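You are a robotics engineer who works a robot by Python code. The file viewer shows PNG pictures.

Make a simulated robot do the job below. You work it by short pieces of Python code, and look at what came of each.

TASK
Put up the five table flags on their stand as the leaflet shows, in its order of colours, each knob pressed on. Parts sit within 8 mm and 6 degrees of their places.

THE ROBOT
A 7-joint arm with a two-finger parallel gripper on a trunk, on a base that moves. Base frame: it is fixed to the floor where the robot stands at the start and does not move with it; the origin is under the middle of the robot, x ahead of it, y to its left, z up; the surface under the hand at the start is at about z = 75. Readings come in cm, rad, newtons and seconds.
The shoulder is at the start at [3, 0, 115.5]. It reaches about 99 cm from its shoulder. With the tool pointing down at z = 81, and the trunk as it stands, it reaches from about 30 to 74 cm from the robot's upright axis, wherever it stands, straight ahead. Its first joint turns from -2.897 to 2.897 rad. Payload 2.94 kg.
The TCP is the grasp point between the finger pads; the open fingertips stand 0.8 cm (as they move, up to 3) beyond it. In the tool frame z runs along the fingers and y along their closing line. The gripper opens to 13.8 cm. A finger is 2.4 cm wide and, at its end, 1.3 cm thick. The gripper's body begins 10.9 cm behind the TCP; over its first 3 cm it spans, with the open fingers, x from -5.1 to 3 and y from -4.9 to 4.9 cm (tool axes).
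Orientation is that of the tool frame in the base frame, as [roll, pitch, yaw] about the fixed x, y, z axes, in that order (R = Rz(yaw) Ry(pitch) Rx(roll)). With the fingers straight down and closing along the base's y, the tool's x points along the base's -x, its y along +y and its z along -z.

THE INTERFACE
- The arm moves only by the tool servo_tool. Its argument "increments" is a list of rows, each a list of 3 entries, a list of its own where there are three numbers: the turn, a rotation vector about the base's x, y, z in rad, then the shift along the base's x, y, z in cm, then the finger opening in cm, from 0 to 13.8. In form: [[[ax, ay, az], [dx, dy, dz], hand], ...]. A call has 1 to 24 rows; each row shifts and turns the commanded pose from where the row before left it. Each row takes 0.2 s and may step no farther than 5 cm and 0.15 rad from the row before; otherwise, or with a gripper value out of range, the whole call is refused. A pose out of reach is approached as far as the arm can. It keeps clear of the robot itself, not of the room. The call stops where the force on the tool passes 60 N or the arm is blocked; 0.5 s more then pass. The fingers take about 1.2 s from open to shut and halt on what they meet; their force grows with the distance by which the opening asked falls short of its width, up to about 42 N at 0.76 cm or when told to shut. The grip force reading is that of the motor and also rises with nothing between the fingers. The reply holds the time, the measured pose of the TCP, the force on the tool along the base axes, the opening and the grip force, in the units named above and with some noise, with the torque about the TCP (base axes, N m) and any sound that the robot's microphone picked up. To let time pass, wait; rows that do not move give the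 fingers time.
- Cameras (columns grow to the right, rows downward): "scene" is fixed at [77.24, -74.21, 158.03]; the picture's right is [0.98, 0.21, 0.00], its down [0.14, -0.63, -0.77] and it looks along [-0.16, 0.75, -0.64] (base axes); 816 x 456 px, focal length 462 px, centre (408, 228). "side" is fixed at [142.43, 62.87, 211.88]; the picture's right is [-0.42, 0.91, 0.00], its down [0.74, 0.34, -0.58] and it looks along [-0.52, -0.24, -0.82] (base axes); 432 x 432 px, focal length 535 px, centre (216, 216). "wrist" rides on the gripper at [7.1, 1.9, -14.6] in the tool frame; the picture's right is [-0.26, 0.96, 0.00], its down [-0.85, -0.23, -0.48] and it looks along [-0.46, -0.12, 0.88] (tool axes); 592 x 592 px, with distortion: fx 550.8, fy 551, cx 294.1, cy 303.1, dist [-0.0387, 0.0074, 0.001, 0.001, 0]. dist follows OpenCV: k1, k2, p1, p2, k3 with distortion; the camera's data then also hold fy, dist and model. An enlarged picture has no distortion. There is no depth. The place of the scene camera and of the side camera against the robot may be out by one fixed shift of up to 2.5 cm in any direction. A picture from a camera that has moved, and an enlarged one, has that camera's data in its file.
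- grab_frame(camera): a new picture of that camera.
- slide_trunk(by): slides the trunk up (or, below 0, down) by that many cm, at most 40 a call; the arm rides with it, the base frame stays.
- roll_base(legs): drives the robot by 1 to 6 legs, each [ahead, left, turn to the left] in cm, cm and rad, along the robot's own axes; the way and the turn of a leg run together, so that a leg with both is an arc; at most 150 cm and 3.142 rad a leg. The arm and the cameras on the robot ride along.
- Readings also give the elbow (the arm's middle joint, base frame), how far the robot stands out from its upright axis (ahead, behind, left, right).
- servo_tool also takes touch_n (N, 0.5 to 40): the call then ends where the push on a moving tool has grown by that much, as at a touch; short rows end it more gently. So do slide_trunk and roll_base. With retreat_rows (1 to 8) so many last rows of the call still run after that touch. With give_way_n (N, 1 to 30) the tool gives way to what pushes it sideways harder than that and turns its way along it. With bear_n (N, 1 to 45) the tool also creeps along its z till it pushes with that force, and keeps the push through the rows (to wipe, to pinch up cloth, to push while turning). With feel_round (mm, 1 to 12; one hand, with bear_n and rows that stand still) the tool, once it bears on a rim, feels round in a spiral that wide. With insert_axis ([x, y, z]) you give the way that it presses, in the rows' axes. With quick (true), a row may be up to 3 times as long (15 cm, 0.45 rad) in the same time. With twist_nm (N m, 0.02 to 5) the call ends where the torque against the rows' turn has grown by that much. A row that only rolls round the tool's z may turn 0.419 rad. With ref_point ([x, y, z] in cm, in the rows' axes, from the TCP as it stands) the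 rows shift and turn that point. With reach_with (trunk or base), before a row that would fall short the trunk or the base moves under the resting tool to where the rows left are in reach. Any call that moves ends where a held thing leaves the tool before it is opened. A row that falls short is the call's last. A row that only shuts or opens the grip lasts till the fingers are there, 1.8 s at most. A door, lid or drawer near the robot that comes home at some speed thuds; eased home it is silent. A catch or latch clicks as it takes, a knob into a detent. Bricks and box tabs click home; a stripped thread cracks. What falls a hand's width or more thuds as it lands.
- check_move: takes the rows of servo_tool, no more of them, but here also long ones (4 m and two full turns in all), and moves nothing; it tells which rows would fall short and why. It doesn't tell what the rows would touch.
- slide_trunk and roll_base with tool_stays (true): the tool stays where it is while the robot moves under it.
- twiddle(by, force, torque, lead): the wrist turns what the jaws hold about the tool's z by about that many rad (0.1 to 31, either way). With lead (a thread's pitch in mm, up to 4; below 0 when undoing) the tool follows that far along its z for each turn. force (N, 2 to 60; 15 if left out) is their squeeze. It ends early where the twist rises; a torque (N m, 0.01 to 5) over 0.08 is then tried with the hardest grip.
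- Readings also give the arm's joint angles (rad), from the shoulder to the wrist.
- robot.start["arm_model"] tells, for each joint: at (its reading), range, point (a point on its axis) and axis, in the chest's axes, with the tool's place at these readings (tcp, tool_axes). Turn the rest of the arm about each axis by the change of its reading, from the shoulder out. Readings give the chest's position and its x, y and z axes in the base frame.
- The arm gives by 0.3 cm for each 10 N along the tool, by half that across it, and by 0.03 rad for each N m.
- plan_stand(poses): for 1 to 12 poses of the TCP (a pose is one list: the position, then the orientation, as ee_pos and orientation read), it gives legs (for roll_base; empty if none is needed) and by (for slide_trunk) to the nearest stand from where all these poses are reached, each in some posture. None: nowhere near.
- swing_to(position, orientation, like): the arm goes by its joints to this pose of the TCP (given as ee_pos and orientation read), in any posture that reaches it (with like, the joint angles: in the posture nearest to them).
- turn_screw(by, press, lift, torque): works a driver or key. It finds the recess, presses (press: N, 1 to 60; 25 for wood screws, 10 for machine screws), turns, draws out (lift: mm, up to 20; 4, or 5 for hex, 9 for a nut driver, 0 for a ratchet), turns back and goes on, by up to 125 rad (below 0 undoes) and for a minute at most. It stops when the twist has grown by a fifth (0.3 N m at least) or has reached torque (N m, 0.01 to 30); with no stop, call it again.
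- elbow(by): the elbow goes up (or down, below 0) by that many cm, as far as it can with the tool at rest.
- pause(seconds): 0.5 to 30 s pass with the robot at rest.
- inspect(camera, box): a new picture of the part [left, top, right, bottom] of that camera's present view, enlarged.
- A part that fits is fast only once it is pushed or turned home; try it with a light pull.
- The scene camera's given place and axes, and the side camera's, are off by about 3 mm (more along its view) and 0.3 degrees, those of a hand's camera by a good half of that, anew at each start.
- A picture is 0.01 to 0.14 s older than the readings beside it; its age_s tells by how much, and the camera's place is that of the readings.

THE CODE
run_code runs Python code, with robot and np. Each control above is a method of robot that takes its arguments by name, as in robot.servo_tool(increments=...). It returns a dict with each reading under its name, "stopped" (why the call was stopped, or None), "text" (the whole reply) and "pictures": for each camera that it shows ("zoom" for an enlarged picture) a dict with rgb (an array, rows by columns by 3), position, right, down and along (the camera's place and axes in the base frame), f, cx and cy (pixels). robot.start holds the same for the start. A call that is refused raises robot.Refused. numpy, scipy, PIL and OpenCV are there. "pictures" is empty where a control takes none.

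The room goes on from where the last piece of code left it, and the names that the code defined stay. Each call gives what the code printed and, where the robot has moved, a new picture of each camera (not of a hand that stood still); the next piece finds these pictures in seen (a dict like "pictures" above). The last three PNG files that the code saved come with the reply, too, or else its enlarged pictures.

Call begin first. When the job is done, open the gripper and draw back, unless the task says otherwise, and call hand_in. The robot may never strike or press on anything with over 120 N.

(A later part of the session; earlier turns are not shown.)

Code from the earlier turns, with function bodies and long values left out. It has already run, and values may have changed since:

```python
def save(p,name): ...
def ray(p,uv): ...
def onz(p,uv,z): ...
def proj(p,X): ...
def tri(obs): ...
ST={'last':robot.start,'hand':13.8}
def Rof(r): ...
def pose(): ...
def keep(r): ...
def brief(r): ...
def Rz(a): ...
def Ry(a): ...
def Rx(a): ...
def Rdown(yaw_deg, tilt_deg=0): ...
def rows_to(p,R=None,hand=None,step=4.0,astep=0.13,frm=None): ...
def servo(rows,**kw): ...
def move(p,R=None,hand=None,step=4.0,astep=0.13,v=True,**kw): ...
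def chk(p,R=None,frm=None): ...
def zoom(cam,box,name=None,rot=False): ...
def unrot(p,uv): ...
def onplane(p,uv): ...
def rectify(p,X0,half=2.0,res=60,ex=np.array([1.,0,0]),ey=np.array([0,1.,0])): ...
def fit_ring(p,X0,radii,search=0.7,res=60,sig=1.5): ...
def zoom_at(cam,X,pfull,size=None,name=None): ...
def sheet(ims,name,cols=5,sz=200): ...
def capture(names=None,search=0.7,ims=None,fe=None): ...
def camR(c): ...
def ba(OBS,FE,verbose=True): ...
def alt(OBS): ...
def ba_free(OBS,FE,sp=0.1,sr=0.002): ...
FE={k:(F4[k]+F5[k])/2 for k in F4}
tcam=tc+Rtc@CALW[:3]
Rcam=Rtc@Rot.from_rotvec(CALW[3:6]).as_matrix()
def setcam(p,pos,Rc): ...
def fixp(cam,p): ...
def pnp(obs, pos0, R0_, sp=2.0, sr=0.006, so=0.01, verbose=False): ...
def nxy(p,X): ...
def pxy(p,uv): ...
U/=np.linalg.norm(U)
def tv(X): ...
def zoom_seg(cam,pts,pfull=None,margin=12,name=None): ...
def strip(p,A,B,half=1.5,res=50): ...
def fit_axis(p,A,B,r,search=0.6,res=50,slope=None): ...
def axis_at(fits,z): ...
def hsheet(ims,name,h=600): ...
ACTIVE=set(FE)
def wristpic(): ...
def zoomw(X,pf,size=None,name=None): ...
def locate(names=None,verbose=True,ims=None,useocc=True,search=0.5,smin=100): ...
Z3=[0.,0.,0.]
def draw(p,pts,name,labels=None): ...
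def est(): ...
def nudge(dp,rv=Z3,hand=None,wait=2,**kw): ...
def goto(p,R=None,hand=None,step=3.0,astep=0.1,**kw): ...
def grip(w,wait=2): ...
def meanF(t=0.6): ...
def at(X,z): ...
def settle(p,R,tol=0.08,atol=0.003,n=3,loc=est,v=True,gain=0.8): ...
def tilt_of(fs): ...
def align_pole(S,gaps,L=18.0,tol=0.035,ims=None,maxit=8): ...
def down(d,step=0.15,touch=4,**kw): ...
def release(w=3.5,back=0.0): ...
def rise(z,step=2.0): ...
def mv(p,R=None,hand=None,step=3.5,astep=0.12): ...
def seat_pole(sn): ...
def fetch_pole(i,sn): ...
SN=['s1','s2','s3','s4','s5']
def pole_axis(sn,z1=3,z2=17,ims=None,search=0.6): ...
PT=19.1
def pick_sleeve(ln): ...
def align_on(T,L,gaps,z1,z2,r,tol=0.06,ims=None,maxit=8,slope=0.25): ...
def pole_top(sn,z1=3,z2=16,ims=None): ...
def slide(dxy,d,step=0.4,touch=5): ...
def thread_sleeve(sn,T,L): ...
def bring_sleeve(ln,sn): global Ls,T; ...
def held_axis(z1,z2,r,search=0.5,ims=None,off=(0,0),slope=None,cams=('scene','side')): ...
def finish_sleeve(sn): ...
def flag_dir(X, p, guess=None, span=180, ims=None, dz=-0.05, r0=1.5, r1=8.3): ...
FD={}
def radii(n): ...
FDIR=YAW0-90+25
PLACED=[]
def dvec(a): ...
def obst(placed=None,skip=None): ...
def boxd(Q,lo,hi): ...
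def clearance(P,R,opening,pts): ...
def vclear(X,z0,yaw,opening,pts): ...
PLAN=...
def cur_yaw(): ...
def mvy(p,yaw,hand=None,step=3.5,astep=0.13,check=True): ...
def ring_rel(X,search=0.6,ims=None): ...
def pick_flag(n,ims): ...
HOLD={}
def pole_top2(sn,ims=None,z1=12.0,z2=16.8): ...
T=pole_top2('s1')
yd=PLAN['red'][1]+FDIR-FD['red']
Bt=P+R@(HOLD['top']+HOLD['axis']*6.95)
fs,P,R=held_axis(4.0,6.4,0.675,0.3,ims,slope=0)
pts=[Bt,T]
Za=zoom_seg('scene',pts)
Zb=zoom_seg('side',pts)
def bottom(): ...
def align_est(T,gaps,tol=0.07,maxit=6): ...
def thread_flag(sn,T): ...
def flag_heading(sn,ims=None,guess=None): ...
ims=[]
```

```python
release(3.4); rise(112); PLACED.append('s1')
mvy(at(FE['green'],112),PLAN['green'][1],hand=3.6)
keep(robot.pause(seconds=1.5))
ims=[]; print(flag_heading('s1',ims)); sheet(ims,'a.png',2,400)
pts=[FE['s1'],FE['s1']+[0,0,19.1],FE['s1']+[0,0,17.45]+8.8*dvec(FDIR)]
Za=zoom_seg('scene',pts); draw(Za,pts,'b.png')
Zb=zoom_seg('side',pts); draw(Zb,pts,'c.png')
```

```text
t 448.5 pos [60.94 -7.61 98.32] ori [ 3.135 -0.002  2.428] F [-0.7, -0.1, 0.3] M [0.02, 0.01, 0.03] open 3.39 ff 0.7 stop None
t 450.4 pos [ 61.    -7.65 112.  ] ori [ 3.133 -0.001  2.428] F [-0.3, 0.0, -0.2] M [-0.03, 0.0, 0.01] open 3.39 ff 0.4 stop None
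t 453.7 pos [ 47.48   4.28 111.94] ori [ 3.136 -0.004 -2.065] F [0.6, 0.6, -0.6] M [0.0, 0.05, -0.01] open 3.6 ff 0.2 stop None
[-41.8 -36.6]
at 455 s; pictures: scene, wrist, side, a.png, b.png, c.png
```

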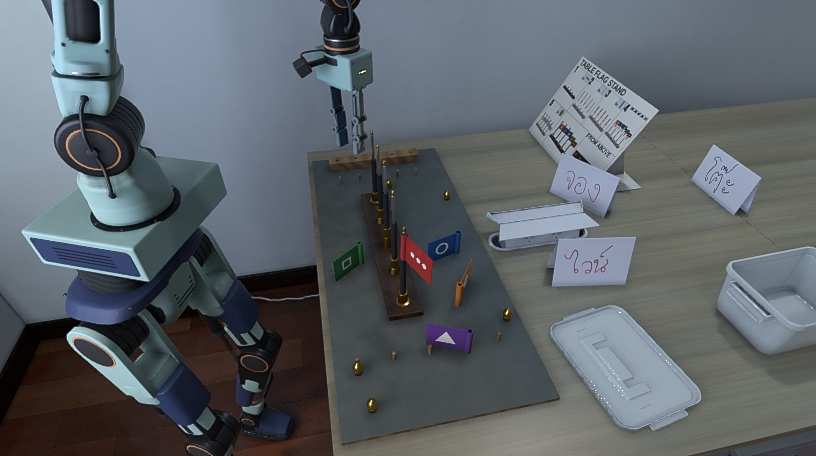

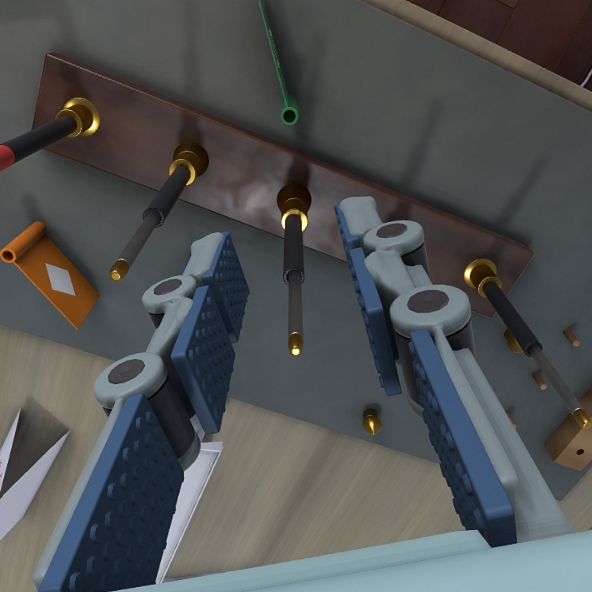

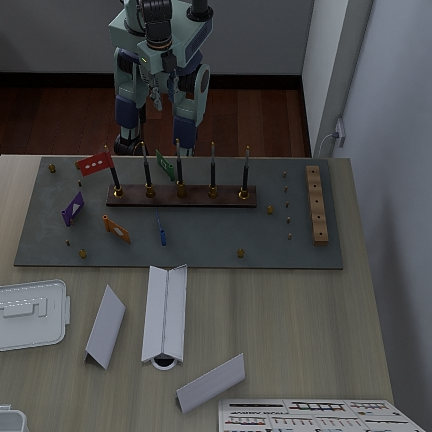

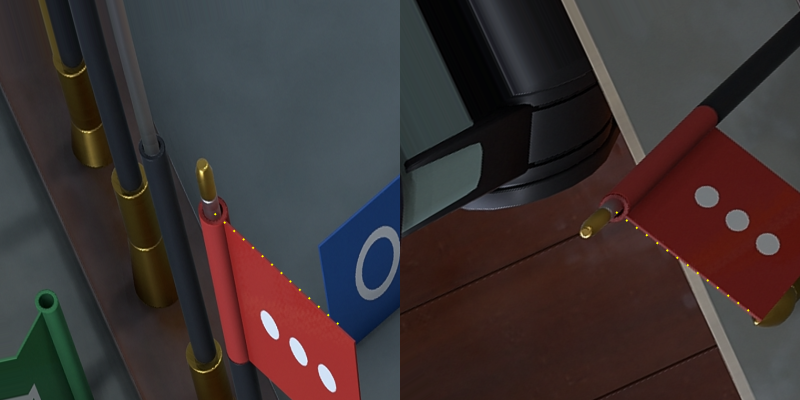

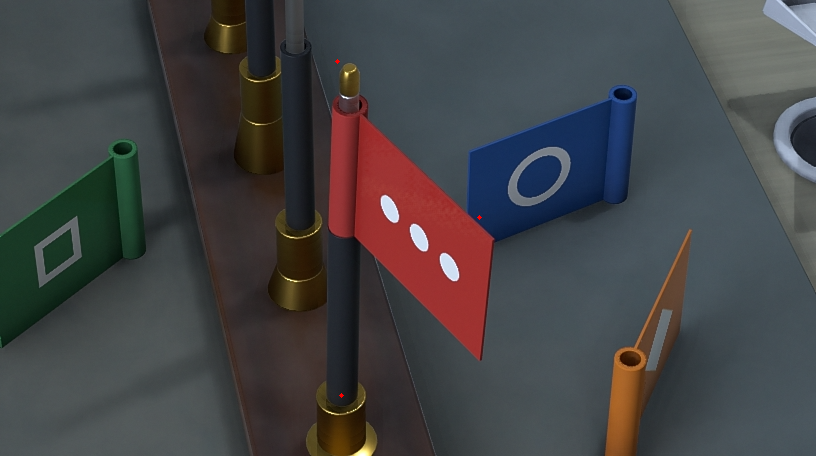

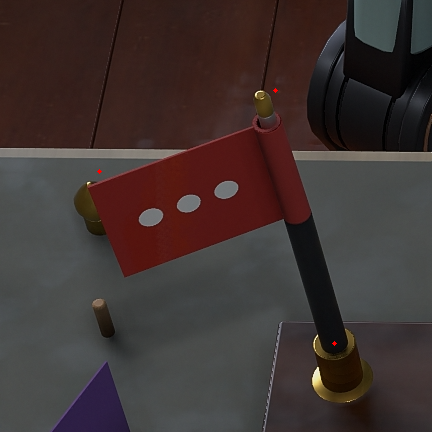

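```python
top,e1=tri([(Za,(350,67)),(Zb,(260.5,95))]); c1,e2=tri([(Za,(493.5,237)),(Zb,(91,184))]); c2,e3=tri([(Za,(481.5,360)),(Zb,(125,277))]); tt,e4=tri([(Za,(350,105)),(Zb,(266,123))])
print(top-FE['s1'],c1-FE['s1'],c2-FE['s1'],tt-FE['s1'],np.round([e1[0],e2[0],e3[0],e4[0]],3))
d=c1-tt; print('heading',np.degrees(np.arctan2(d[1],d[0])),'droop',np.degrees(np.arctan2(-d[2],np.hypot(*d[:2]))))
goto(at(FE['green'],100),Rdown(PLAN['green'][1]),n=1,atol=0.008,step=2)
goto(at(FE['green'],90),Rdown(PLAN['green'][1]),n=1,atol=0.008,step=1.5)
```

```text
[ 0.619 -0.368 19.184] [ 7.201 -6.036 16.876] [ 6.987 -5.863  9.997] [ 0.633 -0.407 17.271] [0.015 0.08  0.02  0.035]
heading -40.59777067588713 droop 2.619148293862395
settled 1 err [ 0.001  0.047 -0.039] [-0.02   0.544 -2.037]
settled 1 err [ 0.061  0.032 -0.071] [-0.57  -1.092 -0.064]
at 460 s; pictures: scene, wrist, side
```

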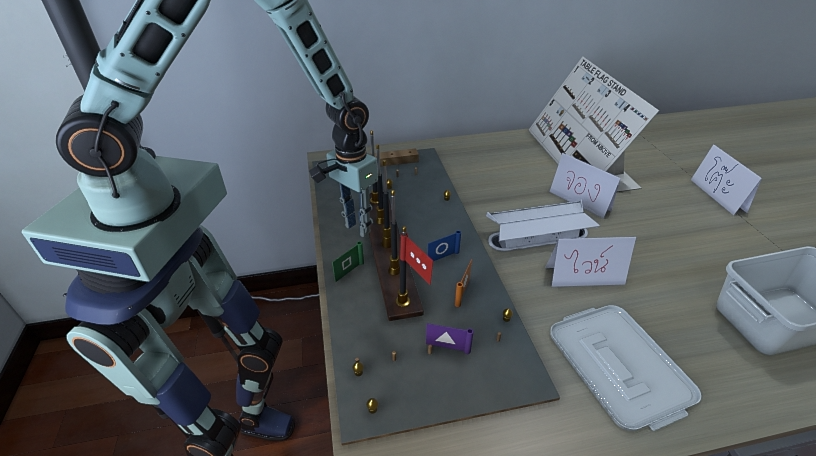

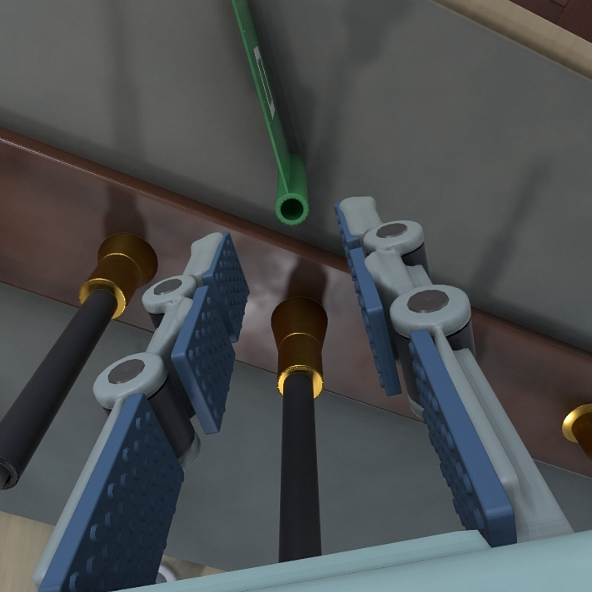

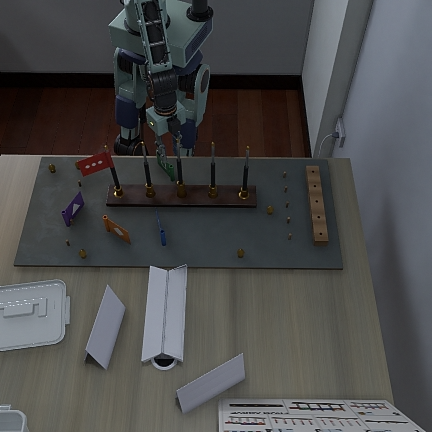

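```python
P,R=est()
pts=[FE['s3']+[0,0,19.1],P+R@[-5.1,0,-10.9],P+R@[-5.1,0,-18],P+R@[0,0,-27]]
Za=zoom_seg('scene',pts); draw(Za,pts,'b.png')
Zb=zoom_seg('side',pts); draw(Zb,pts,'c.png')
print(meanF())
```

```text
(array([ 0.6, -0.3,  0.3]), array([ 0.03,  0.02, -0.02]))
at 461 s; pictures: scene, wrist, side, b.png, c.png
```

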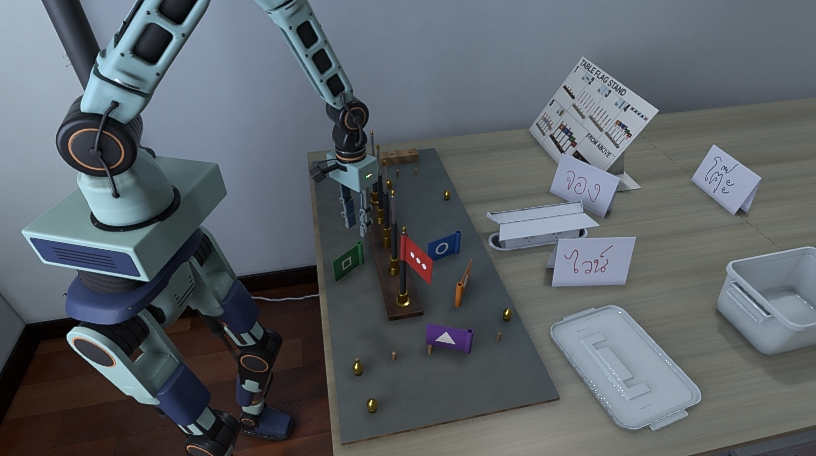

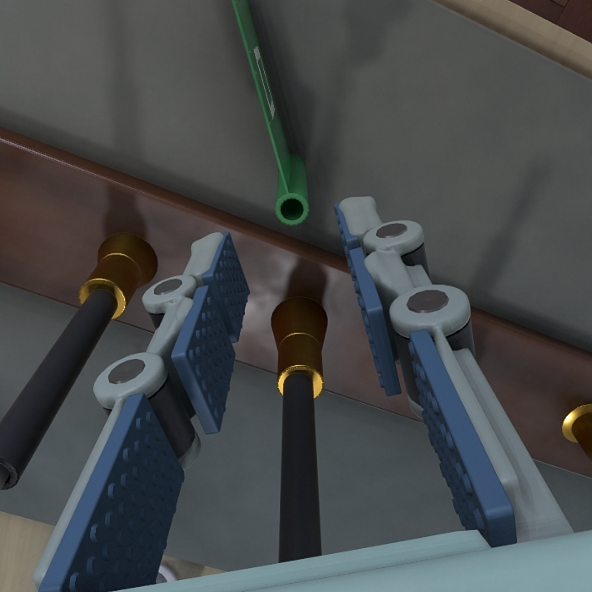

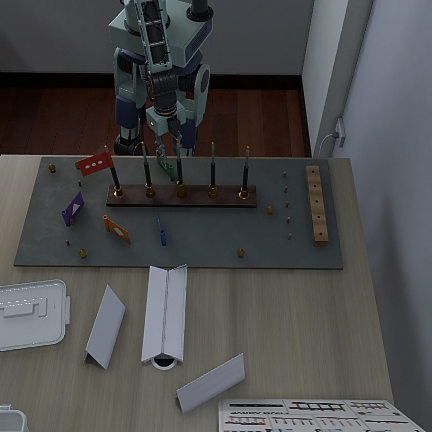

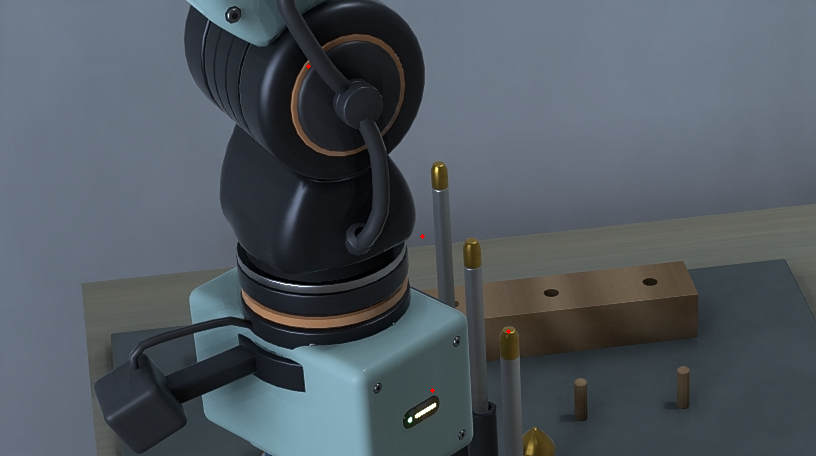

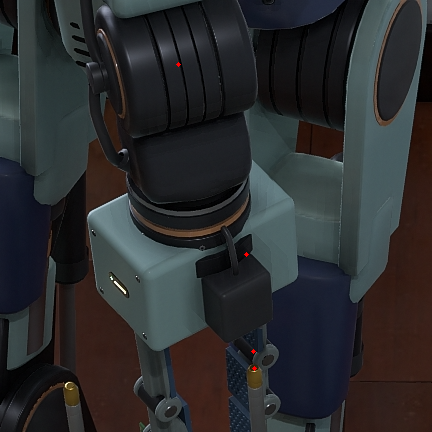

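```python
def over_pole(n):
    global T
    sn,y=PLAN[n]; yd=y+FDIR-FD[n]
    yd=PLAN_DEST.get(n,yd)
    ims=[]; T=pole_top2(sn,ims)
    mvy(at(T,113),yd)
    goto(at(T,T[2]+HOLD['L']+2.6),Rdown(yd),step=2,n=1,atol=0.008,tol=0.15)
    align_est(T,[1.3,0.6])
    Bt=bottom(); pts=[Bt+0.68*dvec(a) for a in range(0,360,45)]+[T]
    Za=zoom_seg('scene',pts); draw(Za,pts,'b.png')
    Zb=zoom_seg('side',pts); draw(Zb,pts,'c.png')
    pw=wristpic(); Zc=zoomw(Bt,pw); draw(Zc,pts,'a.png')
PLAN_DEST={}
ims=[]
pick_flag('green',ims); print(HOLD)
rise(113,2.5)
over_pole('green')
```

```text
settled 1 err [-0.063  0.061 -0.027] [ 0.294 -1.315 -0.547]
tube in tool [ 0.032  0.019 -0.143] 138
t 464.0 pos [47.4   4.23 82.79] ori [-3.14   0.001 -2.068] F [-0.1, 0.6, 1.6] M [-0.02, 0.01, 0.0] open 1.97 ff 0.1 stop None
t 465.1 pos [47.4   4.23 82.79] ori [-3.14   0.001 -2.068] F [-0.4, 0.1, -0.8] M [-0.01, -0.02, -0.02] open 1.4 ff 23.7 stop None
tube in tool [ 0.045 -0.015 -0.148] 90
t 466.5 pos [47.35  4.07 84.85] ori [-3.14   0.001 -2.068] F [-0.7, 0.4, 0.2] M [-0.03, -0.02, -0.01] open 1.4 ff 23.7 stop None
{'top': array([ 0.045, -0.015, -0.148]), 'L': np.float64(6.768301021194858), 'axis': array([0.001, 0.001, 1.   ]), 'name': 'green'}
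t 469.4 pos [ 47.39   4.23 113.05] ori [-3.14   0.003 -2.068] F [0.7, -0.7, -0.1] M [0.03, 0.0, -0.04] open 1.4 ff 23.9 stop None
s2 top off [ 0.061  0.075 19.1  ] [0.4, 0.4] [2.18, 3.47]
t 472.0 pos [ 57.01   1.36 113.13] ori [ 3.14   0.004 -0.715] F [0.2, 0.3, -0.6] M [-0.03, -0.02, 0.0] open 1.4 ff 24.1 stop None
settled 1 err [-0.023  0.065 -0.07 ] [1.446 5.402 1.907]
e [-0.016  0.046  2.496]
e [-0.06   0.001  1.188]
e [ 0.177 -0.06   0.789]
e [ 0.086 -0.02   0.748]
e [-0.077 -0.037  0.819]
e [ 0.064 -0.038  0.683]
at 478 s; pictures: scene, wrist, side, b.png, c.png, a.png
```

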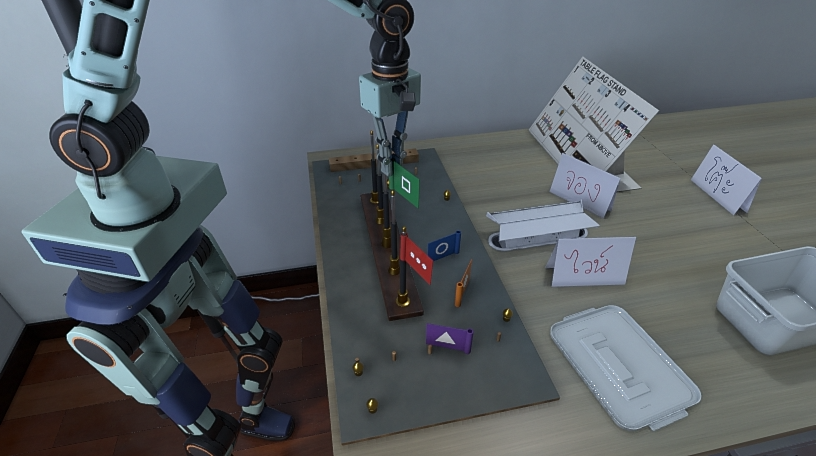

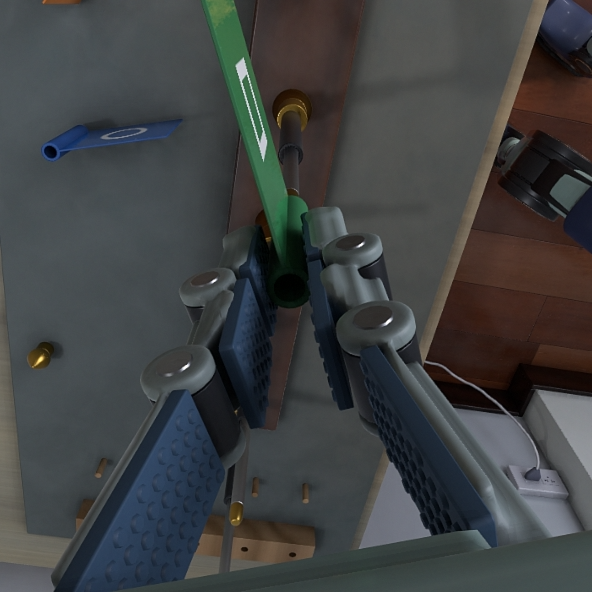

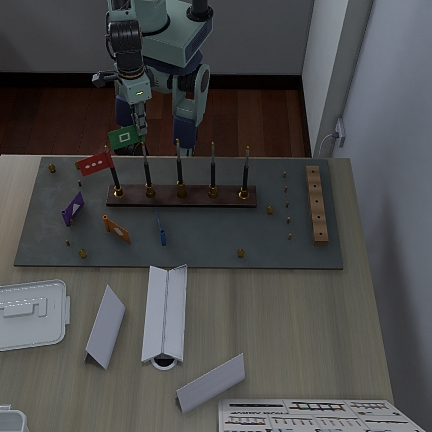

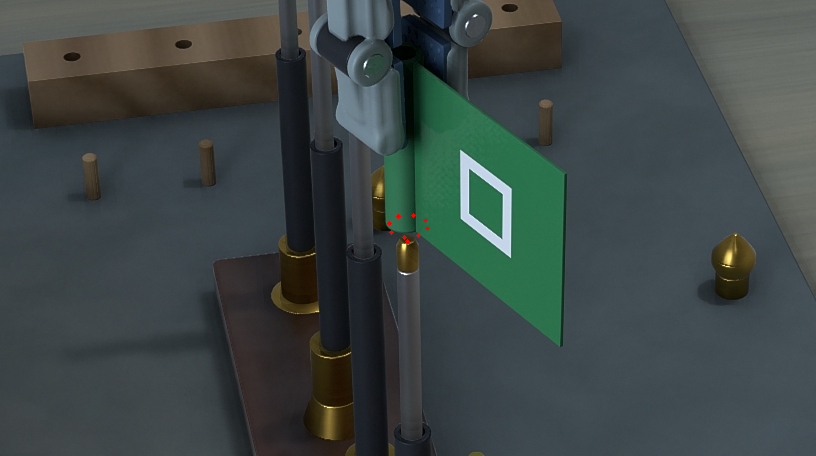

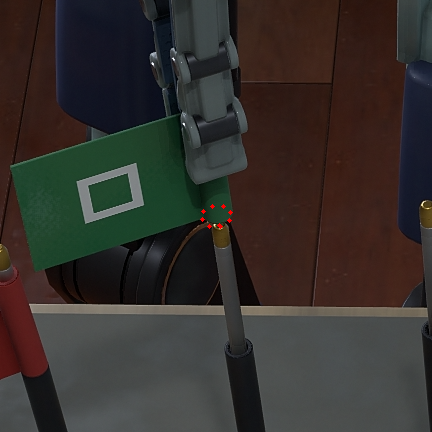

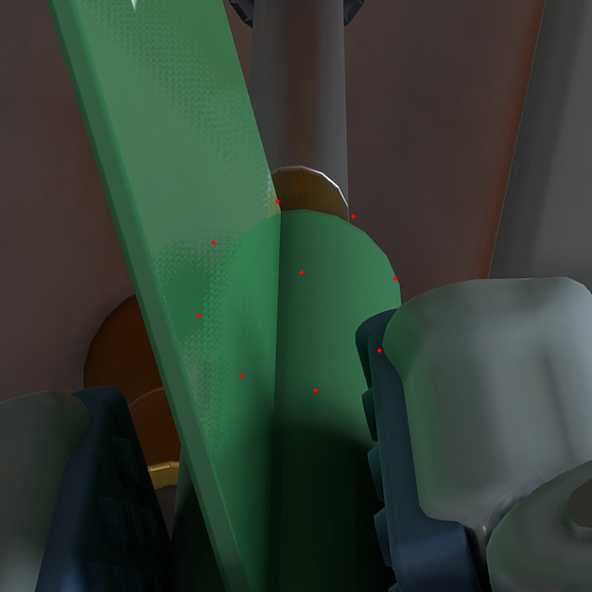

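```python
def finish_flag(sn):
    r=thread_flag(sn,T); e=bottom()-FE[sn]
    if not r['stopped'] or abs(e[2]-10.45)>0.3: raise RuntimeError('seat')
    print('heading held',flag_heading(sn),cur_yaw())
    release(3.2); rise(112); PLACED.append(sn)
finish_flag('s2')
mvy(at(FE['purple'],112),PLAN['purple'][1],hand=3.8)
print(ST['last']['joint angles']); print(chk(at(FE['purple'],82.7)))
print(vclear(FE['purple'],82.7,PLAN['purple'][1],3.8,obst()+0.7*dvec(FDIR)))
```

```text
t 481.3 pos [ 56.9    1.45 106.87] ori [ 3.138  0.005 -0.71 ] F [-0.4, 0.1, -1.6] M [0.0, 0.0, -0.01] open 1.4 ff 24.4 stop None
t 483.3 pos [ 56.82   1.48 104.5 ] ori [ 3.138  0.003 -0.71 ] F [0.5, -0.5, 0.7] M [0.02, 0.0, -0.02] open 1.4 ff 23.6 stop None
e [ 0.038  0.136 15.254]
t 485.7 pos [ 56.97   1.48 100.52] ori [ 3.138  0.003 -0.71 ] F [-0.3, -0.3, -0.4] M [-0.03, -0.01, 0.01] open 1.4 ff 22.9 stop None
STOPPED: stopped in row 10: the force on the tool changed by as much as was asked; the commanded pose now lies on the row's line, as far along as the tool got
t 488.2 pos [56.88  1.35 99.63] ori [ 3.138  0.005 -0.71 ] F [-0.1, -0.5, -0.1] M [0.05, -0.01, -0.02] open 1.4 ff 23.3 stop stopped in row 10: the force on the tool changed by as much as was asked; the commanded pose now lies on the row's line, as far along as the tool got
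e [ 0.099  0.022 10.367]
heading held [-41.2 -40. ] 139.31999654571155
t 489.8 pos [56.88  1.35 99.63] ori [ 3.138  0.005 -0.71 ] F [-0.1, 0.0, 0.5] M [-0.01, 0.02, -0.01] open 3.18 ff 0.1 stop None
t 491.7 pos [ 56.64   1.42 111.93] ori [ 3.138  0.005 -0.71 ] F [-0.1, -0.2, 0.1] M [0.0, 0.0, 0.01] open 3.18 ff 0.0 stop None
t 493.7 pos [ 77.3  -16.66 112.12] ori [ 3.139  0.007 -0.278] F [0.8, 0.0, 0.2] M [-0.01, -0.03, 0.0] open 3.8 ff 0.1 stop None
[0.112, 0.833, 0.351, 0.984, -0.26, 1.372, -2.681]
every row is in reach
(3.8, 'box')
at 494 s; pictures: scene, wrist, side, 988_zoom.png, 989_zoom.png
```

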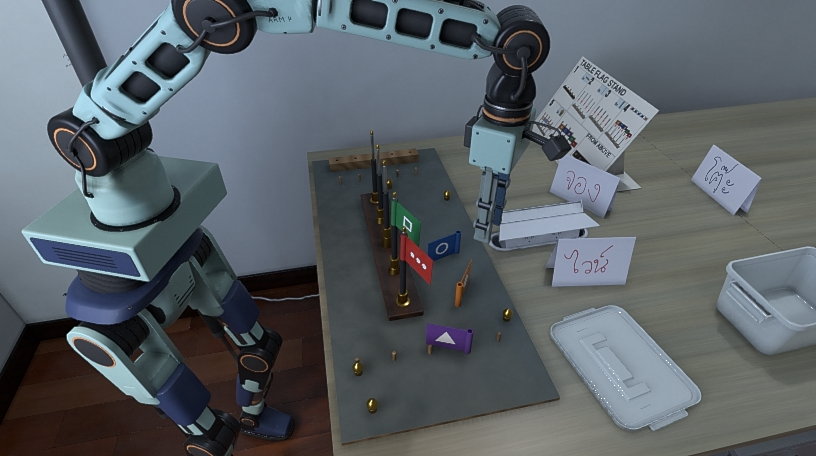

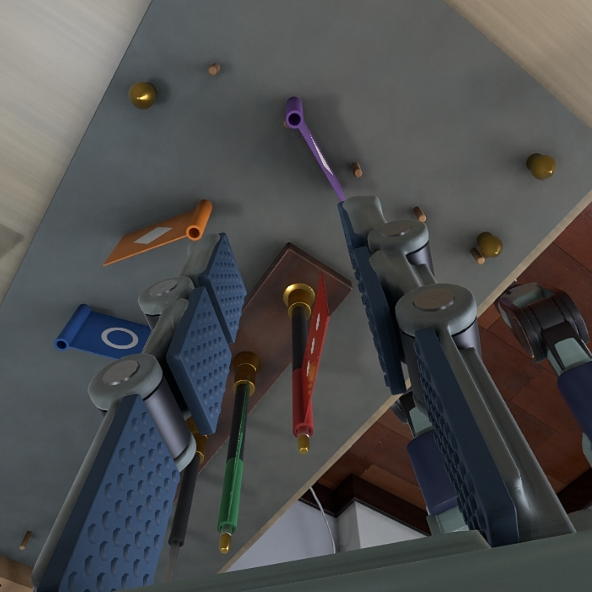

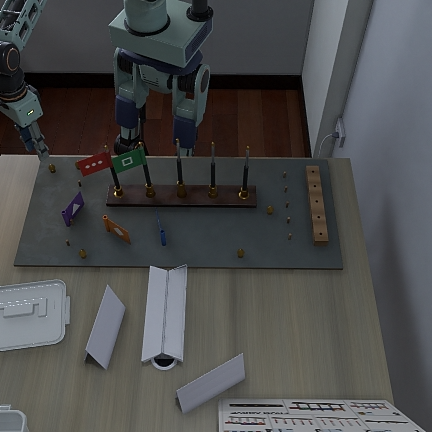

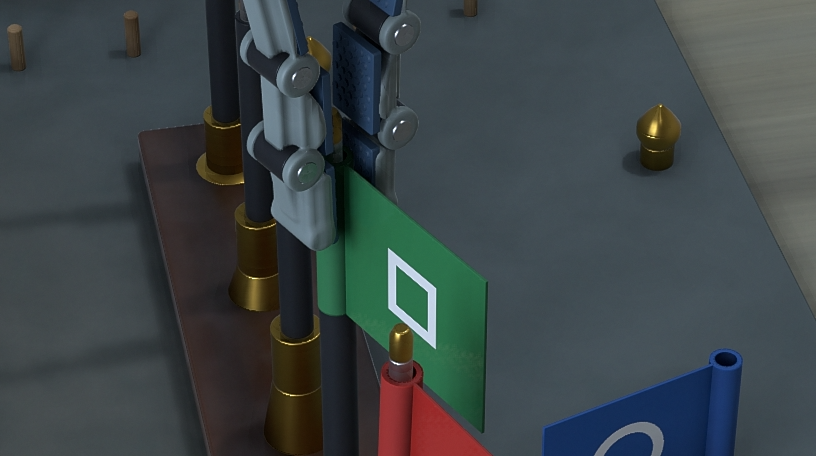

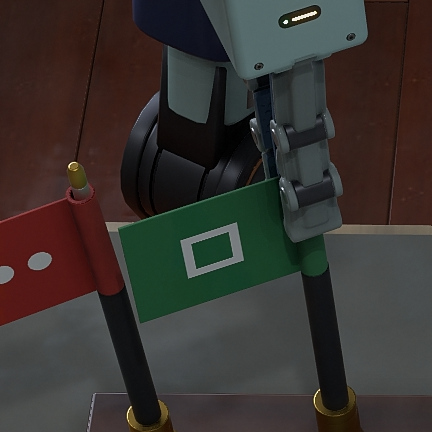

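```python
R_=Rdown(PLAN['purple'][1])
goto(at(FE['purple'],103),R_,n=2,atol=0.008,step=2,tol=0.15)
goto(at(FE['purple'],90),R_,n=1,atol=0.008,step=1.5)
ims=[]
pick_flag('purple',ims); print(HOLD)
rise(87.5,1)
mvy(at(FE['purple']-3*U,89),cur_yaw(),step=1.5)
rise(113,2.5)
HOLD['len']=6.88
over_pole('purple')
```

```text
settled 1 err [-0.081  0.017  0.036] [-1.398 -2.735  0.768]
settled 1 err [-0.036  0.065  0.145] [ 3.284  2.706 -0.786]
settled 1 err [0.074 0.061 0.056] [-5.817  0.573 -2.393]
tube in tool [ 0.014 -0.033 -0.085] 107
t 502.6 pos [ 76.74 -16.41  82.75] ori [ 3.135 -0.001 -0.281] F [-0.1, -0.2, 0.6] M [-0.03, -0.02, -0.02] open 2.04 ff 0.7 stop None
t 503.8 pos [ 76.75 -16.4   82.75] ori [ 3.135 -0.001 -0.281] F [0.5, 0.7, 0.2] M [0.0, 0.02, 0.02] open 1.36 ff 21.2 stop None
tube in tool [ 0.005  0.018 -0.085] 65
t 505.2 pos [ 76.58 -16.62  84.82] ori [ 3.135 -0.001 -0.281] F [0.2, 0.0, -0.8] M [0.02, -0.02, 0.02] open 1.36 ff 21.2 stop None
{'top': array([ 0.005,  0.018, -0.085]), 'L': np.float64(6.855793469096568), 'axis': array([-0.001, -0.006,  1.   ]), 'name': 'purple'}
t 506.2 pos [ 76.71 -16.63  87.67] ori [ 3.135 -0.001 -0.281] F [0.3, -0.5, -0.7] M [0.02, 0.01, 0.01] open 1.36 ff 21.0 stop None
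t 507.2 pos [ 77.72 -19.29  88.86] ori [ 3.138  0.    -0.278] F [-0.4, 0.6, 0.4] M [0.02, -0.06, 0.01] open 1.36 ff 21.1 stop None
t 509.6 pos [ 77.77 -19.25 112.93] ori [ 3.136 -0.001 -0.279] F [0.6, 0.3, 0.4] M [-0.01, 0.02, -0.01] open 1.36 ff 20.8 stop None
s3 top off [ 0.011 -0.039 19.1  ] [0.4, 0.41] [1.65, 2.78]
t 516.7 pos [ 52.93  10.16 112.65] ori [ 3.139 -0.004  2.167] F [0.5, 0.0, -1.2] M [0.05, 0.01, -0.01] open 1.36 ff 20.9 stop None
settled 1 err [-0.15   0.006  0.036] [ 0.097 -3.254  5.534]
e [-0.145 -0.008  2.697]
e [0.038 0.04  1.261]
e [ 0.164 -0.083  0.603]
e [ 0.02  -0.019  0.62 ]
at 520 s; pictures: scene, wrist, side, b.png, c.png, a.png
```

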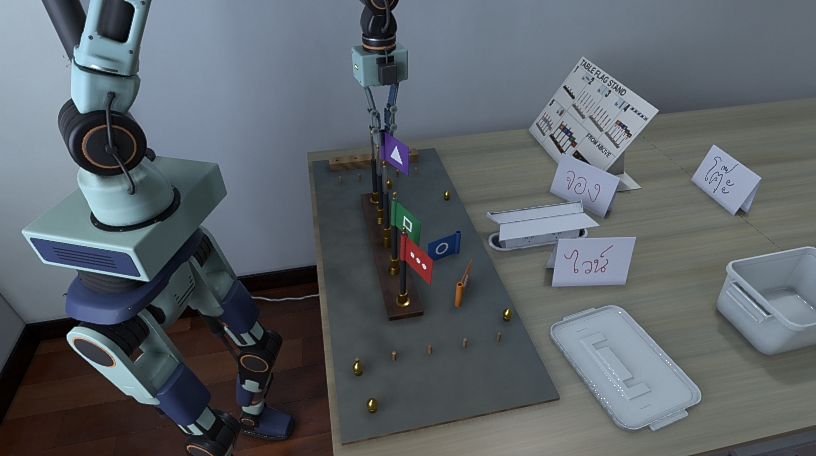

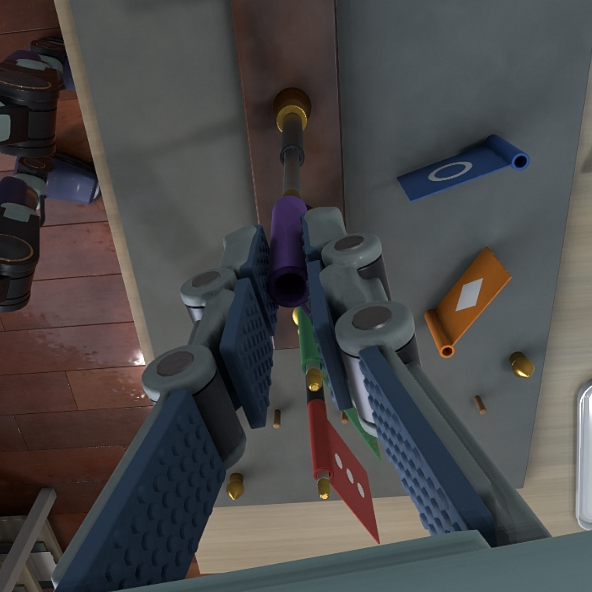

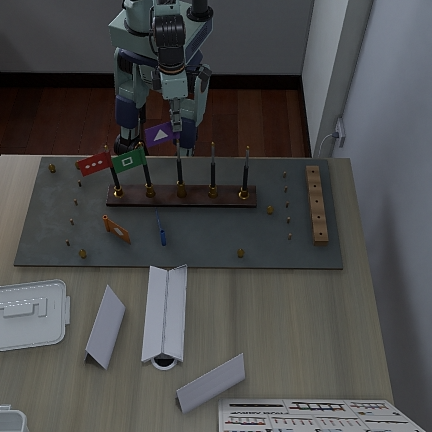

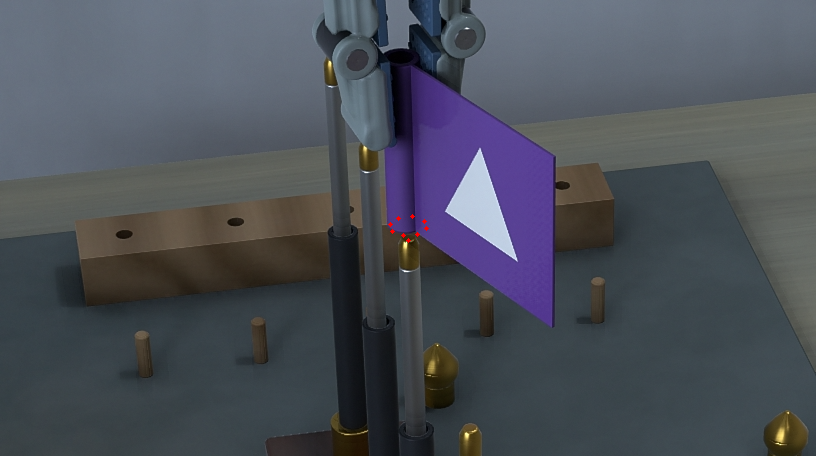

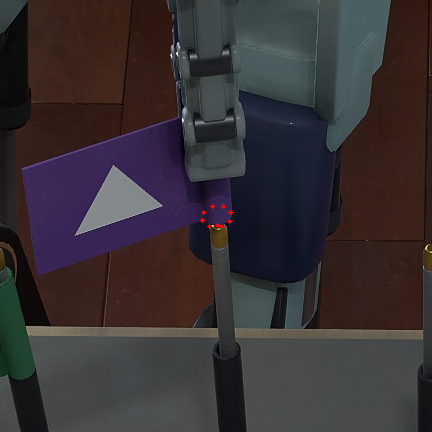

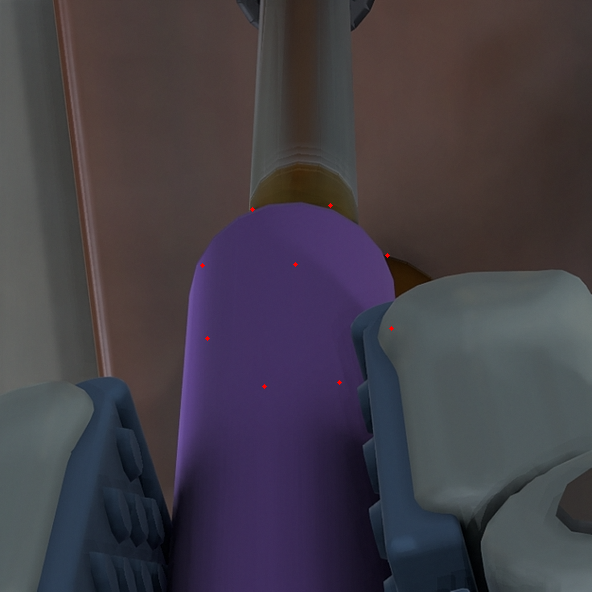

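```python
finish_flag('s3')
PLAN['blue']=('s4',FD['blue']+15)
print(vclear(FE['blue'],82.7,PLAN['blue'][1],3.8,obst()+0.7*dvec(FDIR)))
mvy(at(FE['blue'],112),PLAN['blue'][1],hand=3.8)
print(ST['last']['joint angles']); c=chk(at(FE['blue'],82.7)); print(c); assert 'every row' in c
R_=Rdown(PLAN['blue'][1])
goto(at(FE['blue'],103),R_,n=2,atol=0.008,step=2,tol=0.15)
goto(at(FE['blue'],90),R_,n=1,atol=0.008,step=1.5)
print(ST['last']['elbow'],tv(np.array(ST['last']['elbow'])))
```

```text
t 523.5 pos [ 52.87  10.31 108.22] ori [3.138 0.001 2.173] F [-0.1, 0.3, 0.1] M [-0.01, -0.02, 0.0] open 1.36 ff 20.4 stop None
t 525.5 pos [ 52.72  10.22 105.87] ori [3.138 0.001 2.173] F [-0.6, -0.2, -0.4] M [0.03, 0.04, 0.01] open 1.36 ff 20.2 stop None
e [-0.087 -0.06  15.124]
t 528.0 pos [ 52.81  10.39 102.01] ori [3.138 0.001 2.173] F [0.2, -0.2, 0.5] M [0.03, 0.02, -0.02] open 1.36 ff 20.4 stop None
STOPPED: stopped in row 11: the force on the tool changed by as much as was asked; the commanded pose now lies on the row's line, as far along as the tool got
t 530.7 pos [ 52.68  10.34 101.08] ori [3.138 0.001 2.173] F [0.3, 0.3, 1.0] M [0.01, 0.02, 0.01] open 1.36 ff 20.8 stop stopped in row 11: the force on the tool changed by as much as was asked; the commanded pose now lies on the row's line, as far along as the tool got
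e [-0.149 -0.034 10.378]
heading held [-40.4 -39.6] -55.49627111807212
t 532.0 pos [ 52.68  10.34 101.08] ori [3.138 0.001 2.173] F [0.0, -0.3, 0.4] M [0.0, 0.01, -0.03] open 3.16 ff 0.2 stop None
t 533.7 pos [ 52.85  10.26 111.91] ori [3.138 0.001 2.173] F [-0.2, -0.4, -0.6] M [0.03, 0.03, 0.0] open 3.16 ff 0.0 stop None
(8.4, 'box')
t 536.2 pos [ 70.34  13.2  112.26] ori [-3.141  0.004  0.975] F [-0.1, 0.2, 0.5] M [0.01, -0.05, -0.01] open 3.76 ff 0.1 stop None
[-0.731, 0.93, -0.483, 0.833, 0.382, 1.452, 2.545]
every row is in reach
settled 1 err [0.081 0.06  0.039] [-2.623  0.469  1.946]
settled 1 err [-0.019  0.007 -0.004] [-2.566  0.786  0.328]
[40.89, 1.86, 132.83] [-14.373  -2.814 132.83 ]
at 541 s; pictures: scene, wrist, side, 1049_zoom.png, 1050_zoom.png
```

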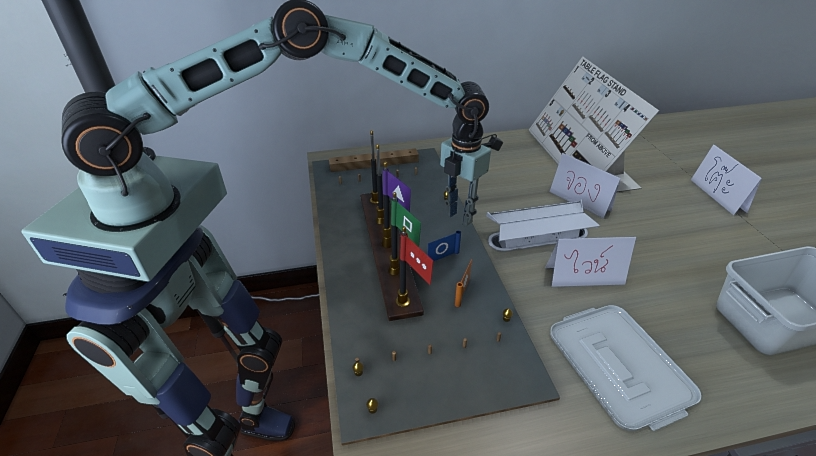

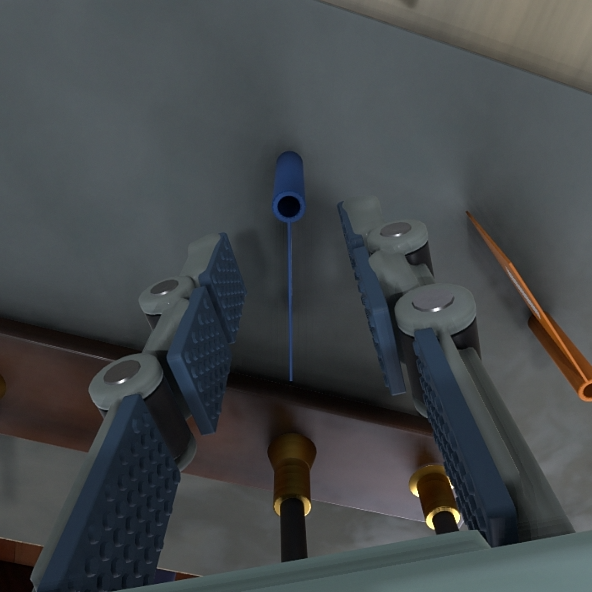

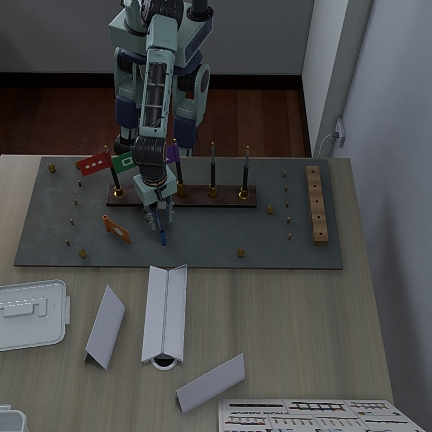

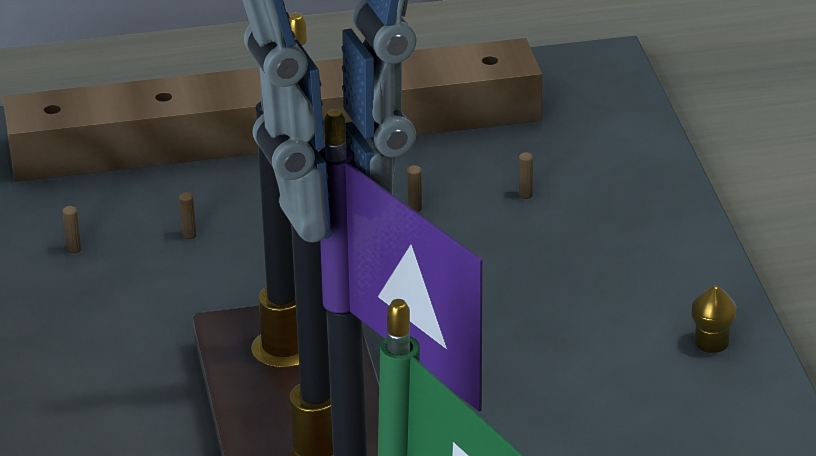

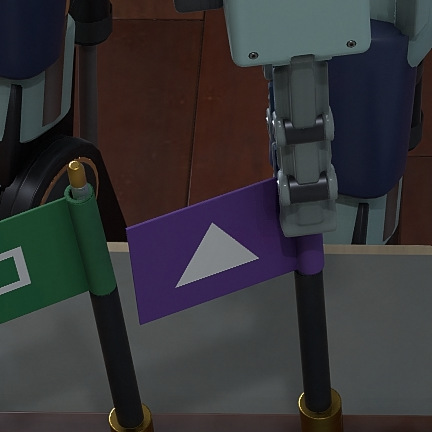

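```python
ims=[]
pick_flag('blue',ims); print(HOLD)
rise(113,2.5)
over_pole('blue')
```

```text
settled 1 err [0.022 0.016 0.098] [-3.364  0.959 -7.431]
tube in tool [ 0.024 -0.024 -0.035] 133
t 544.6 pos [70.56 13.22 82.86] ori [3.14  0.004 0.966] F [0.1, -0.6, 0.2] M [0.02, 0.0, 0.01] open 1.95 ff 0.1 stop None
t 545.8 pos [70.56 13.22 82.85] ori [3.14  0.004 0.966] F [1.3, -0.2, -0.3] M [0.03, 0.01, 0.03] open 1.36 ff 19.9 stop None
tube in tool [ 0.026 -0.009 -0.04 ] 103
t 547.5 pos [70.43 13.02 84.89] ori [3.14  0.004 0.966] F [-0.2, -0.9, 0.0] M [-0.01, 0.01, 0.0] open 1.36 ff 20.8 stop None
{'top': array([ 0.026, -0.009, -0.04 ]), 'L': np.float64(6.8931621560660545), 'axis': array([ 0.003, -0.001,  1.   ]), 'name': 'blue', 'len': 6.88}
t 550.4 pos [ 70.59  13.11 112.95] ori [3.14  0.004 0.966] F [0.2, -0.5, -0.4] M [0.01, 0.01, 0.01] open 1.36 ff 20.0 stop None
s4 top off [ 0.  -0.  19.1] [0.4, 0.4] [1.96, 2.76]
t 553.6 pos [ 48.81  19.22 113.09] ori [3.136 0.001 2.693] F [0.2, -0.2, 0.4] M [-0.02, 0.01, 0.01] open 1.36 ff 19.8 stop None
settled 0 err [ 0.003  0.077 -0.05 ] [-1.243  0.356  0.505]
e [-0.051  0.074  2.603]
e [-0.062  0.023  1.283]
e [0.051 0.081 0.564]
e [ 0.121 -0.053  0.564]
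e [ 0.055 -0.03   0.534]
at 558 s; pictures: scene, wrist, side, b.png, c.png, a.png
```

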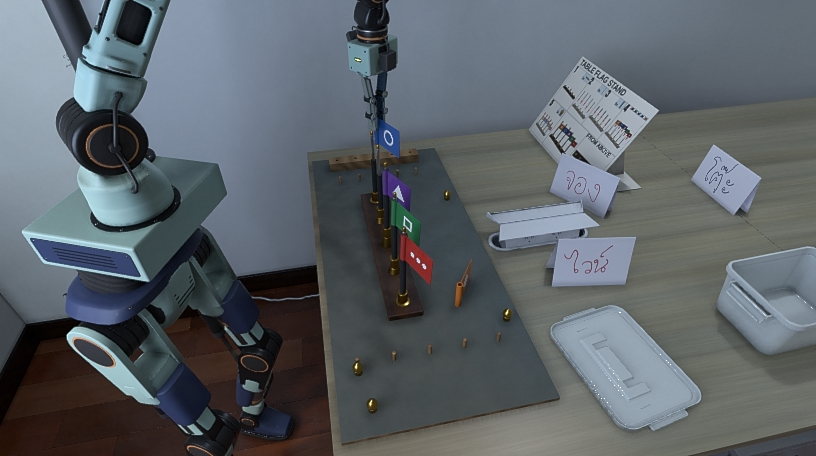

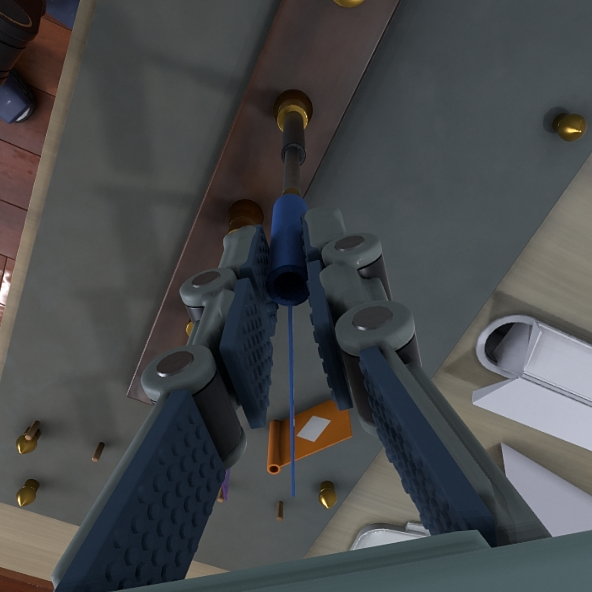

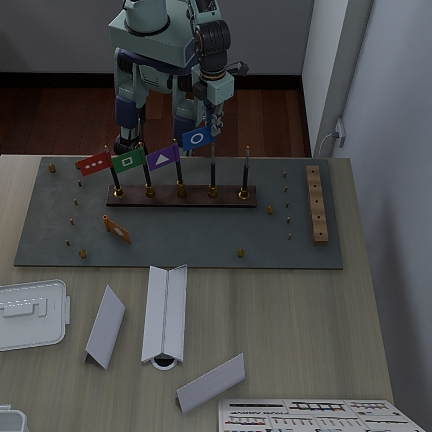

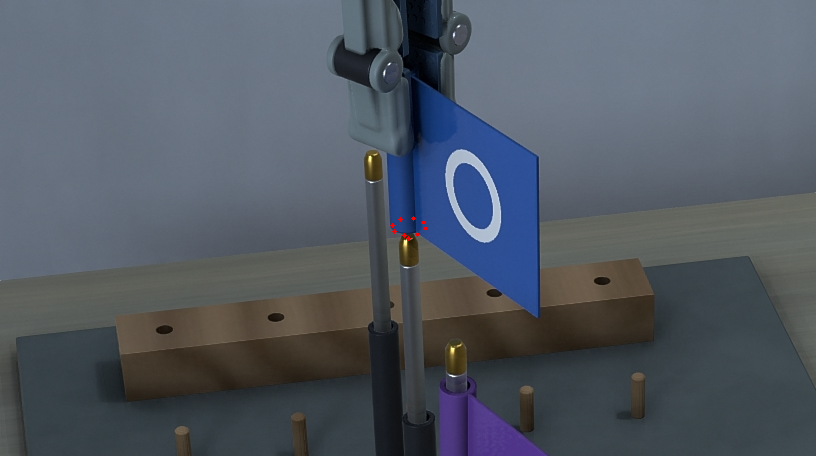

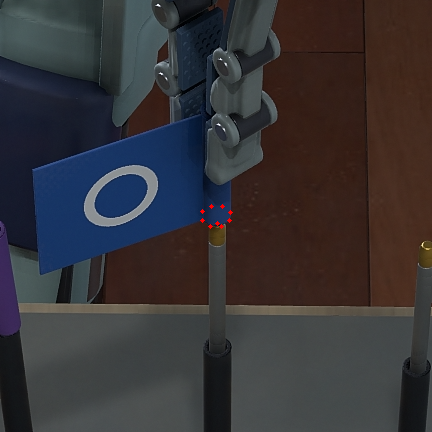

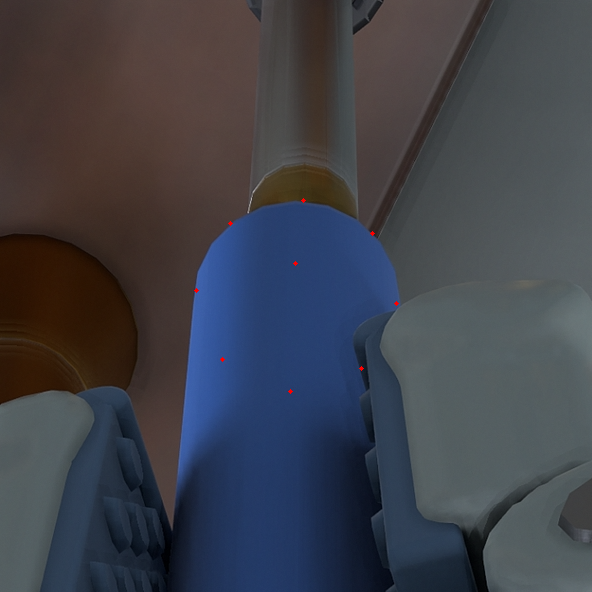

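```python
finish_flag('s4')
print(vclear(FE['orange'],82.7,PLAN['orange'][1],3.8,obst()+0.7*dvec(FDIR)))
mvy(at(FE['orange'],112),PLAN['orange'][1],hand=3.8)
print(ST['last']['joint angles']); c=chk(at(FE['orange'],82.7)); print(c); assert 'every row' in c
R_=Rdown(PLAN['orange'][1])
goto(at(FE['orange'],103),R_,n=2,atol=0.008,step=2,tol=0.15)
goto(at(FE['orange'],90),R_,n=1,atol=0.008,step=1.5)
print(ST['last']['elbow'],tv(np.array(ST['last']['elbow'])))
```

```text
t 561.1 pos [ 48.78  19.21 106.73] ori [-3.141  0.     2.692] F [0.2, 0.4, -0.4] M [0.0, 0.03, -0.02] open 1.36 ff 20.3 stop None
t 563.1 pos [ 48.97  19.33 104.41] ori [-3.141  0.     2.692] F [0.9, 0.2, 0.4] M [-0.01, 0.0, -0.02] open 1.36 ff 20.0 stop None
e [ 0.184  0.04  15.029]
t 565.6 pos [ 48.87  19.21 100.65] ori [-3.141  0.     2.692] F [1.0, 0.7, 0.4] M [-0.01, 0.01, -0.02] open 1.36 ff 19.7 stop None
STOPPED: stopped in row 10: the force on the tool changed by as much as was asked; the commanded pose now lies on the row's line, as far along as the tool got
t 568.2 pos [48.8  19.31 99.76] ori [-3.141  0.     2.692] F [-0.5, -0.2, 0.1] M [-0.01, 0.0, 0.01] open 1.36 ff 20.4 stop stopped in row 10: the force on the tool changed by as much as was asked; the commanded pose now lies on the row's line, as far along as the tool got
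e [-0.113  0.125 10.404]
heading held [-40.8 -40.2] -25.75976155078238
t 569.4 pos [48.8  19.31 99.76] ori [-3.141  0.     2.692] F [0.0, 0.0, -0.1] M [0.02, 0.0, 0.0] open 3.14 ff 0.1 stop None
t 571.1 pos [ 48.73  19.21 112.09] ori [-3.141  0.     2.692] F [0.1, 1.2, -0.1] M [-0.01, -0.02, -0.02] open 3.2 ff 0.1 stop None
(3.9, 'body')
t 573.8 pos [ 73.31  -4.51 111.77] ori [-3.137 -0.004  1.368] F [-1.0, 0.8, 0.5] M [0.03, 0.0, -0.05] open 3.8 ff 0.0 stop None
[-0.501, 0.77, -0.454, 1.134, 0.326, 1.306, 1.848]
every row is in reach
settled 2 err [-0.085  0.086 -0.05 ] [ 6.337 -5.267 -6.331]
settled 1 err [-0.013 -0.002 -0.011] [-0.947 -0.603  4.999]
[44.14, -6.18, 136.92] [-14.706 -11.48  136.92 ]
at 580 s; pictures: scene, wrist, side, 1106_zoom.png, 1107_zoom.png
```

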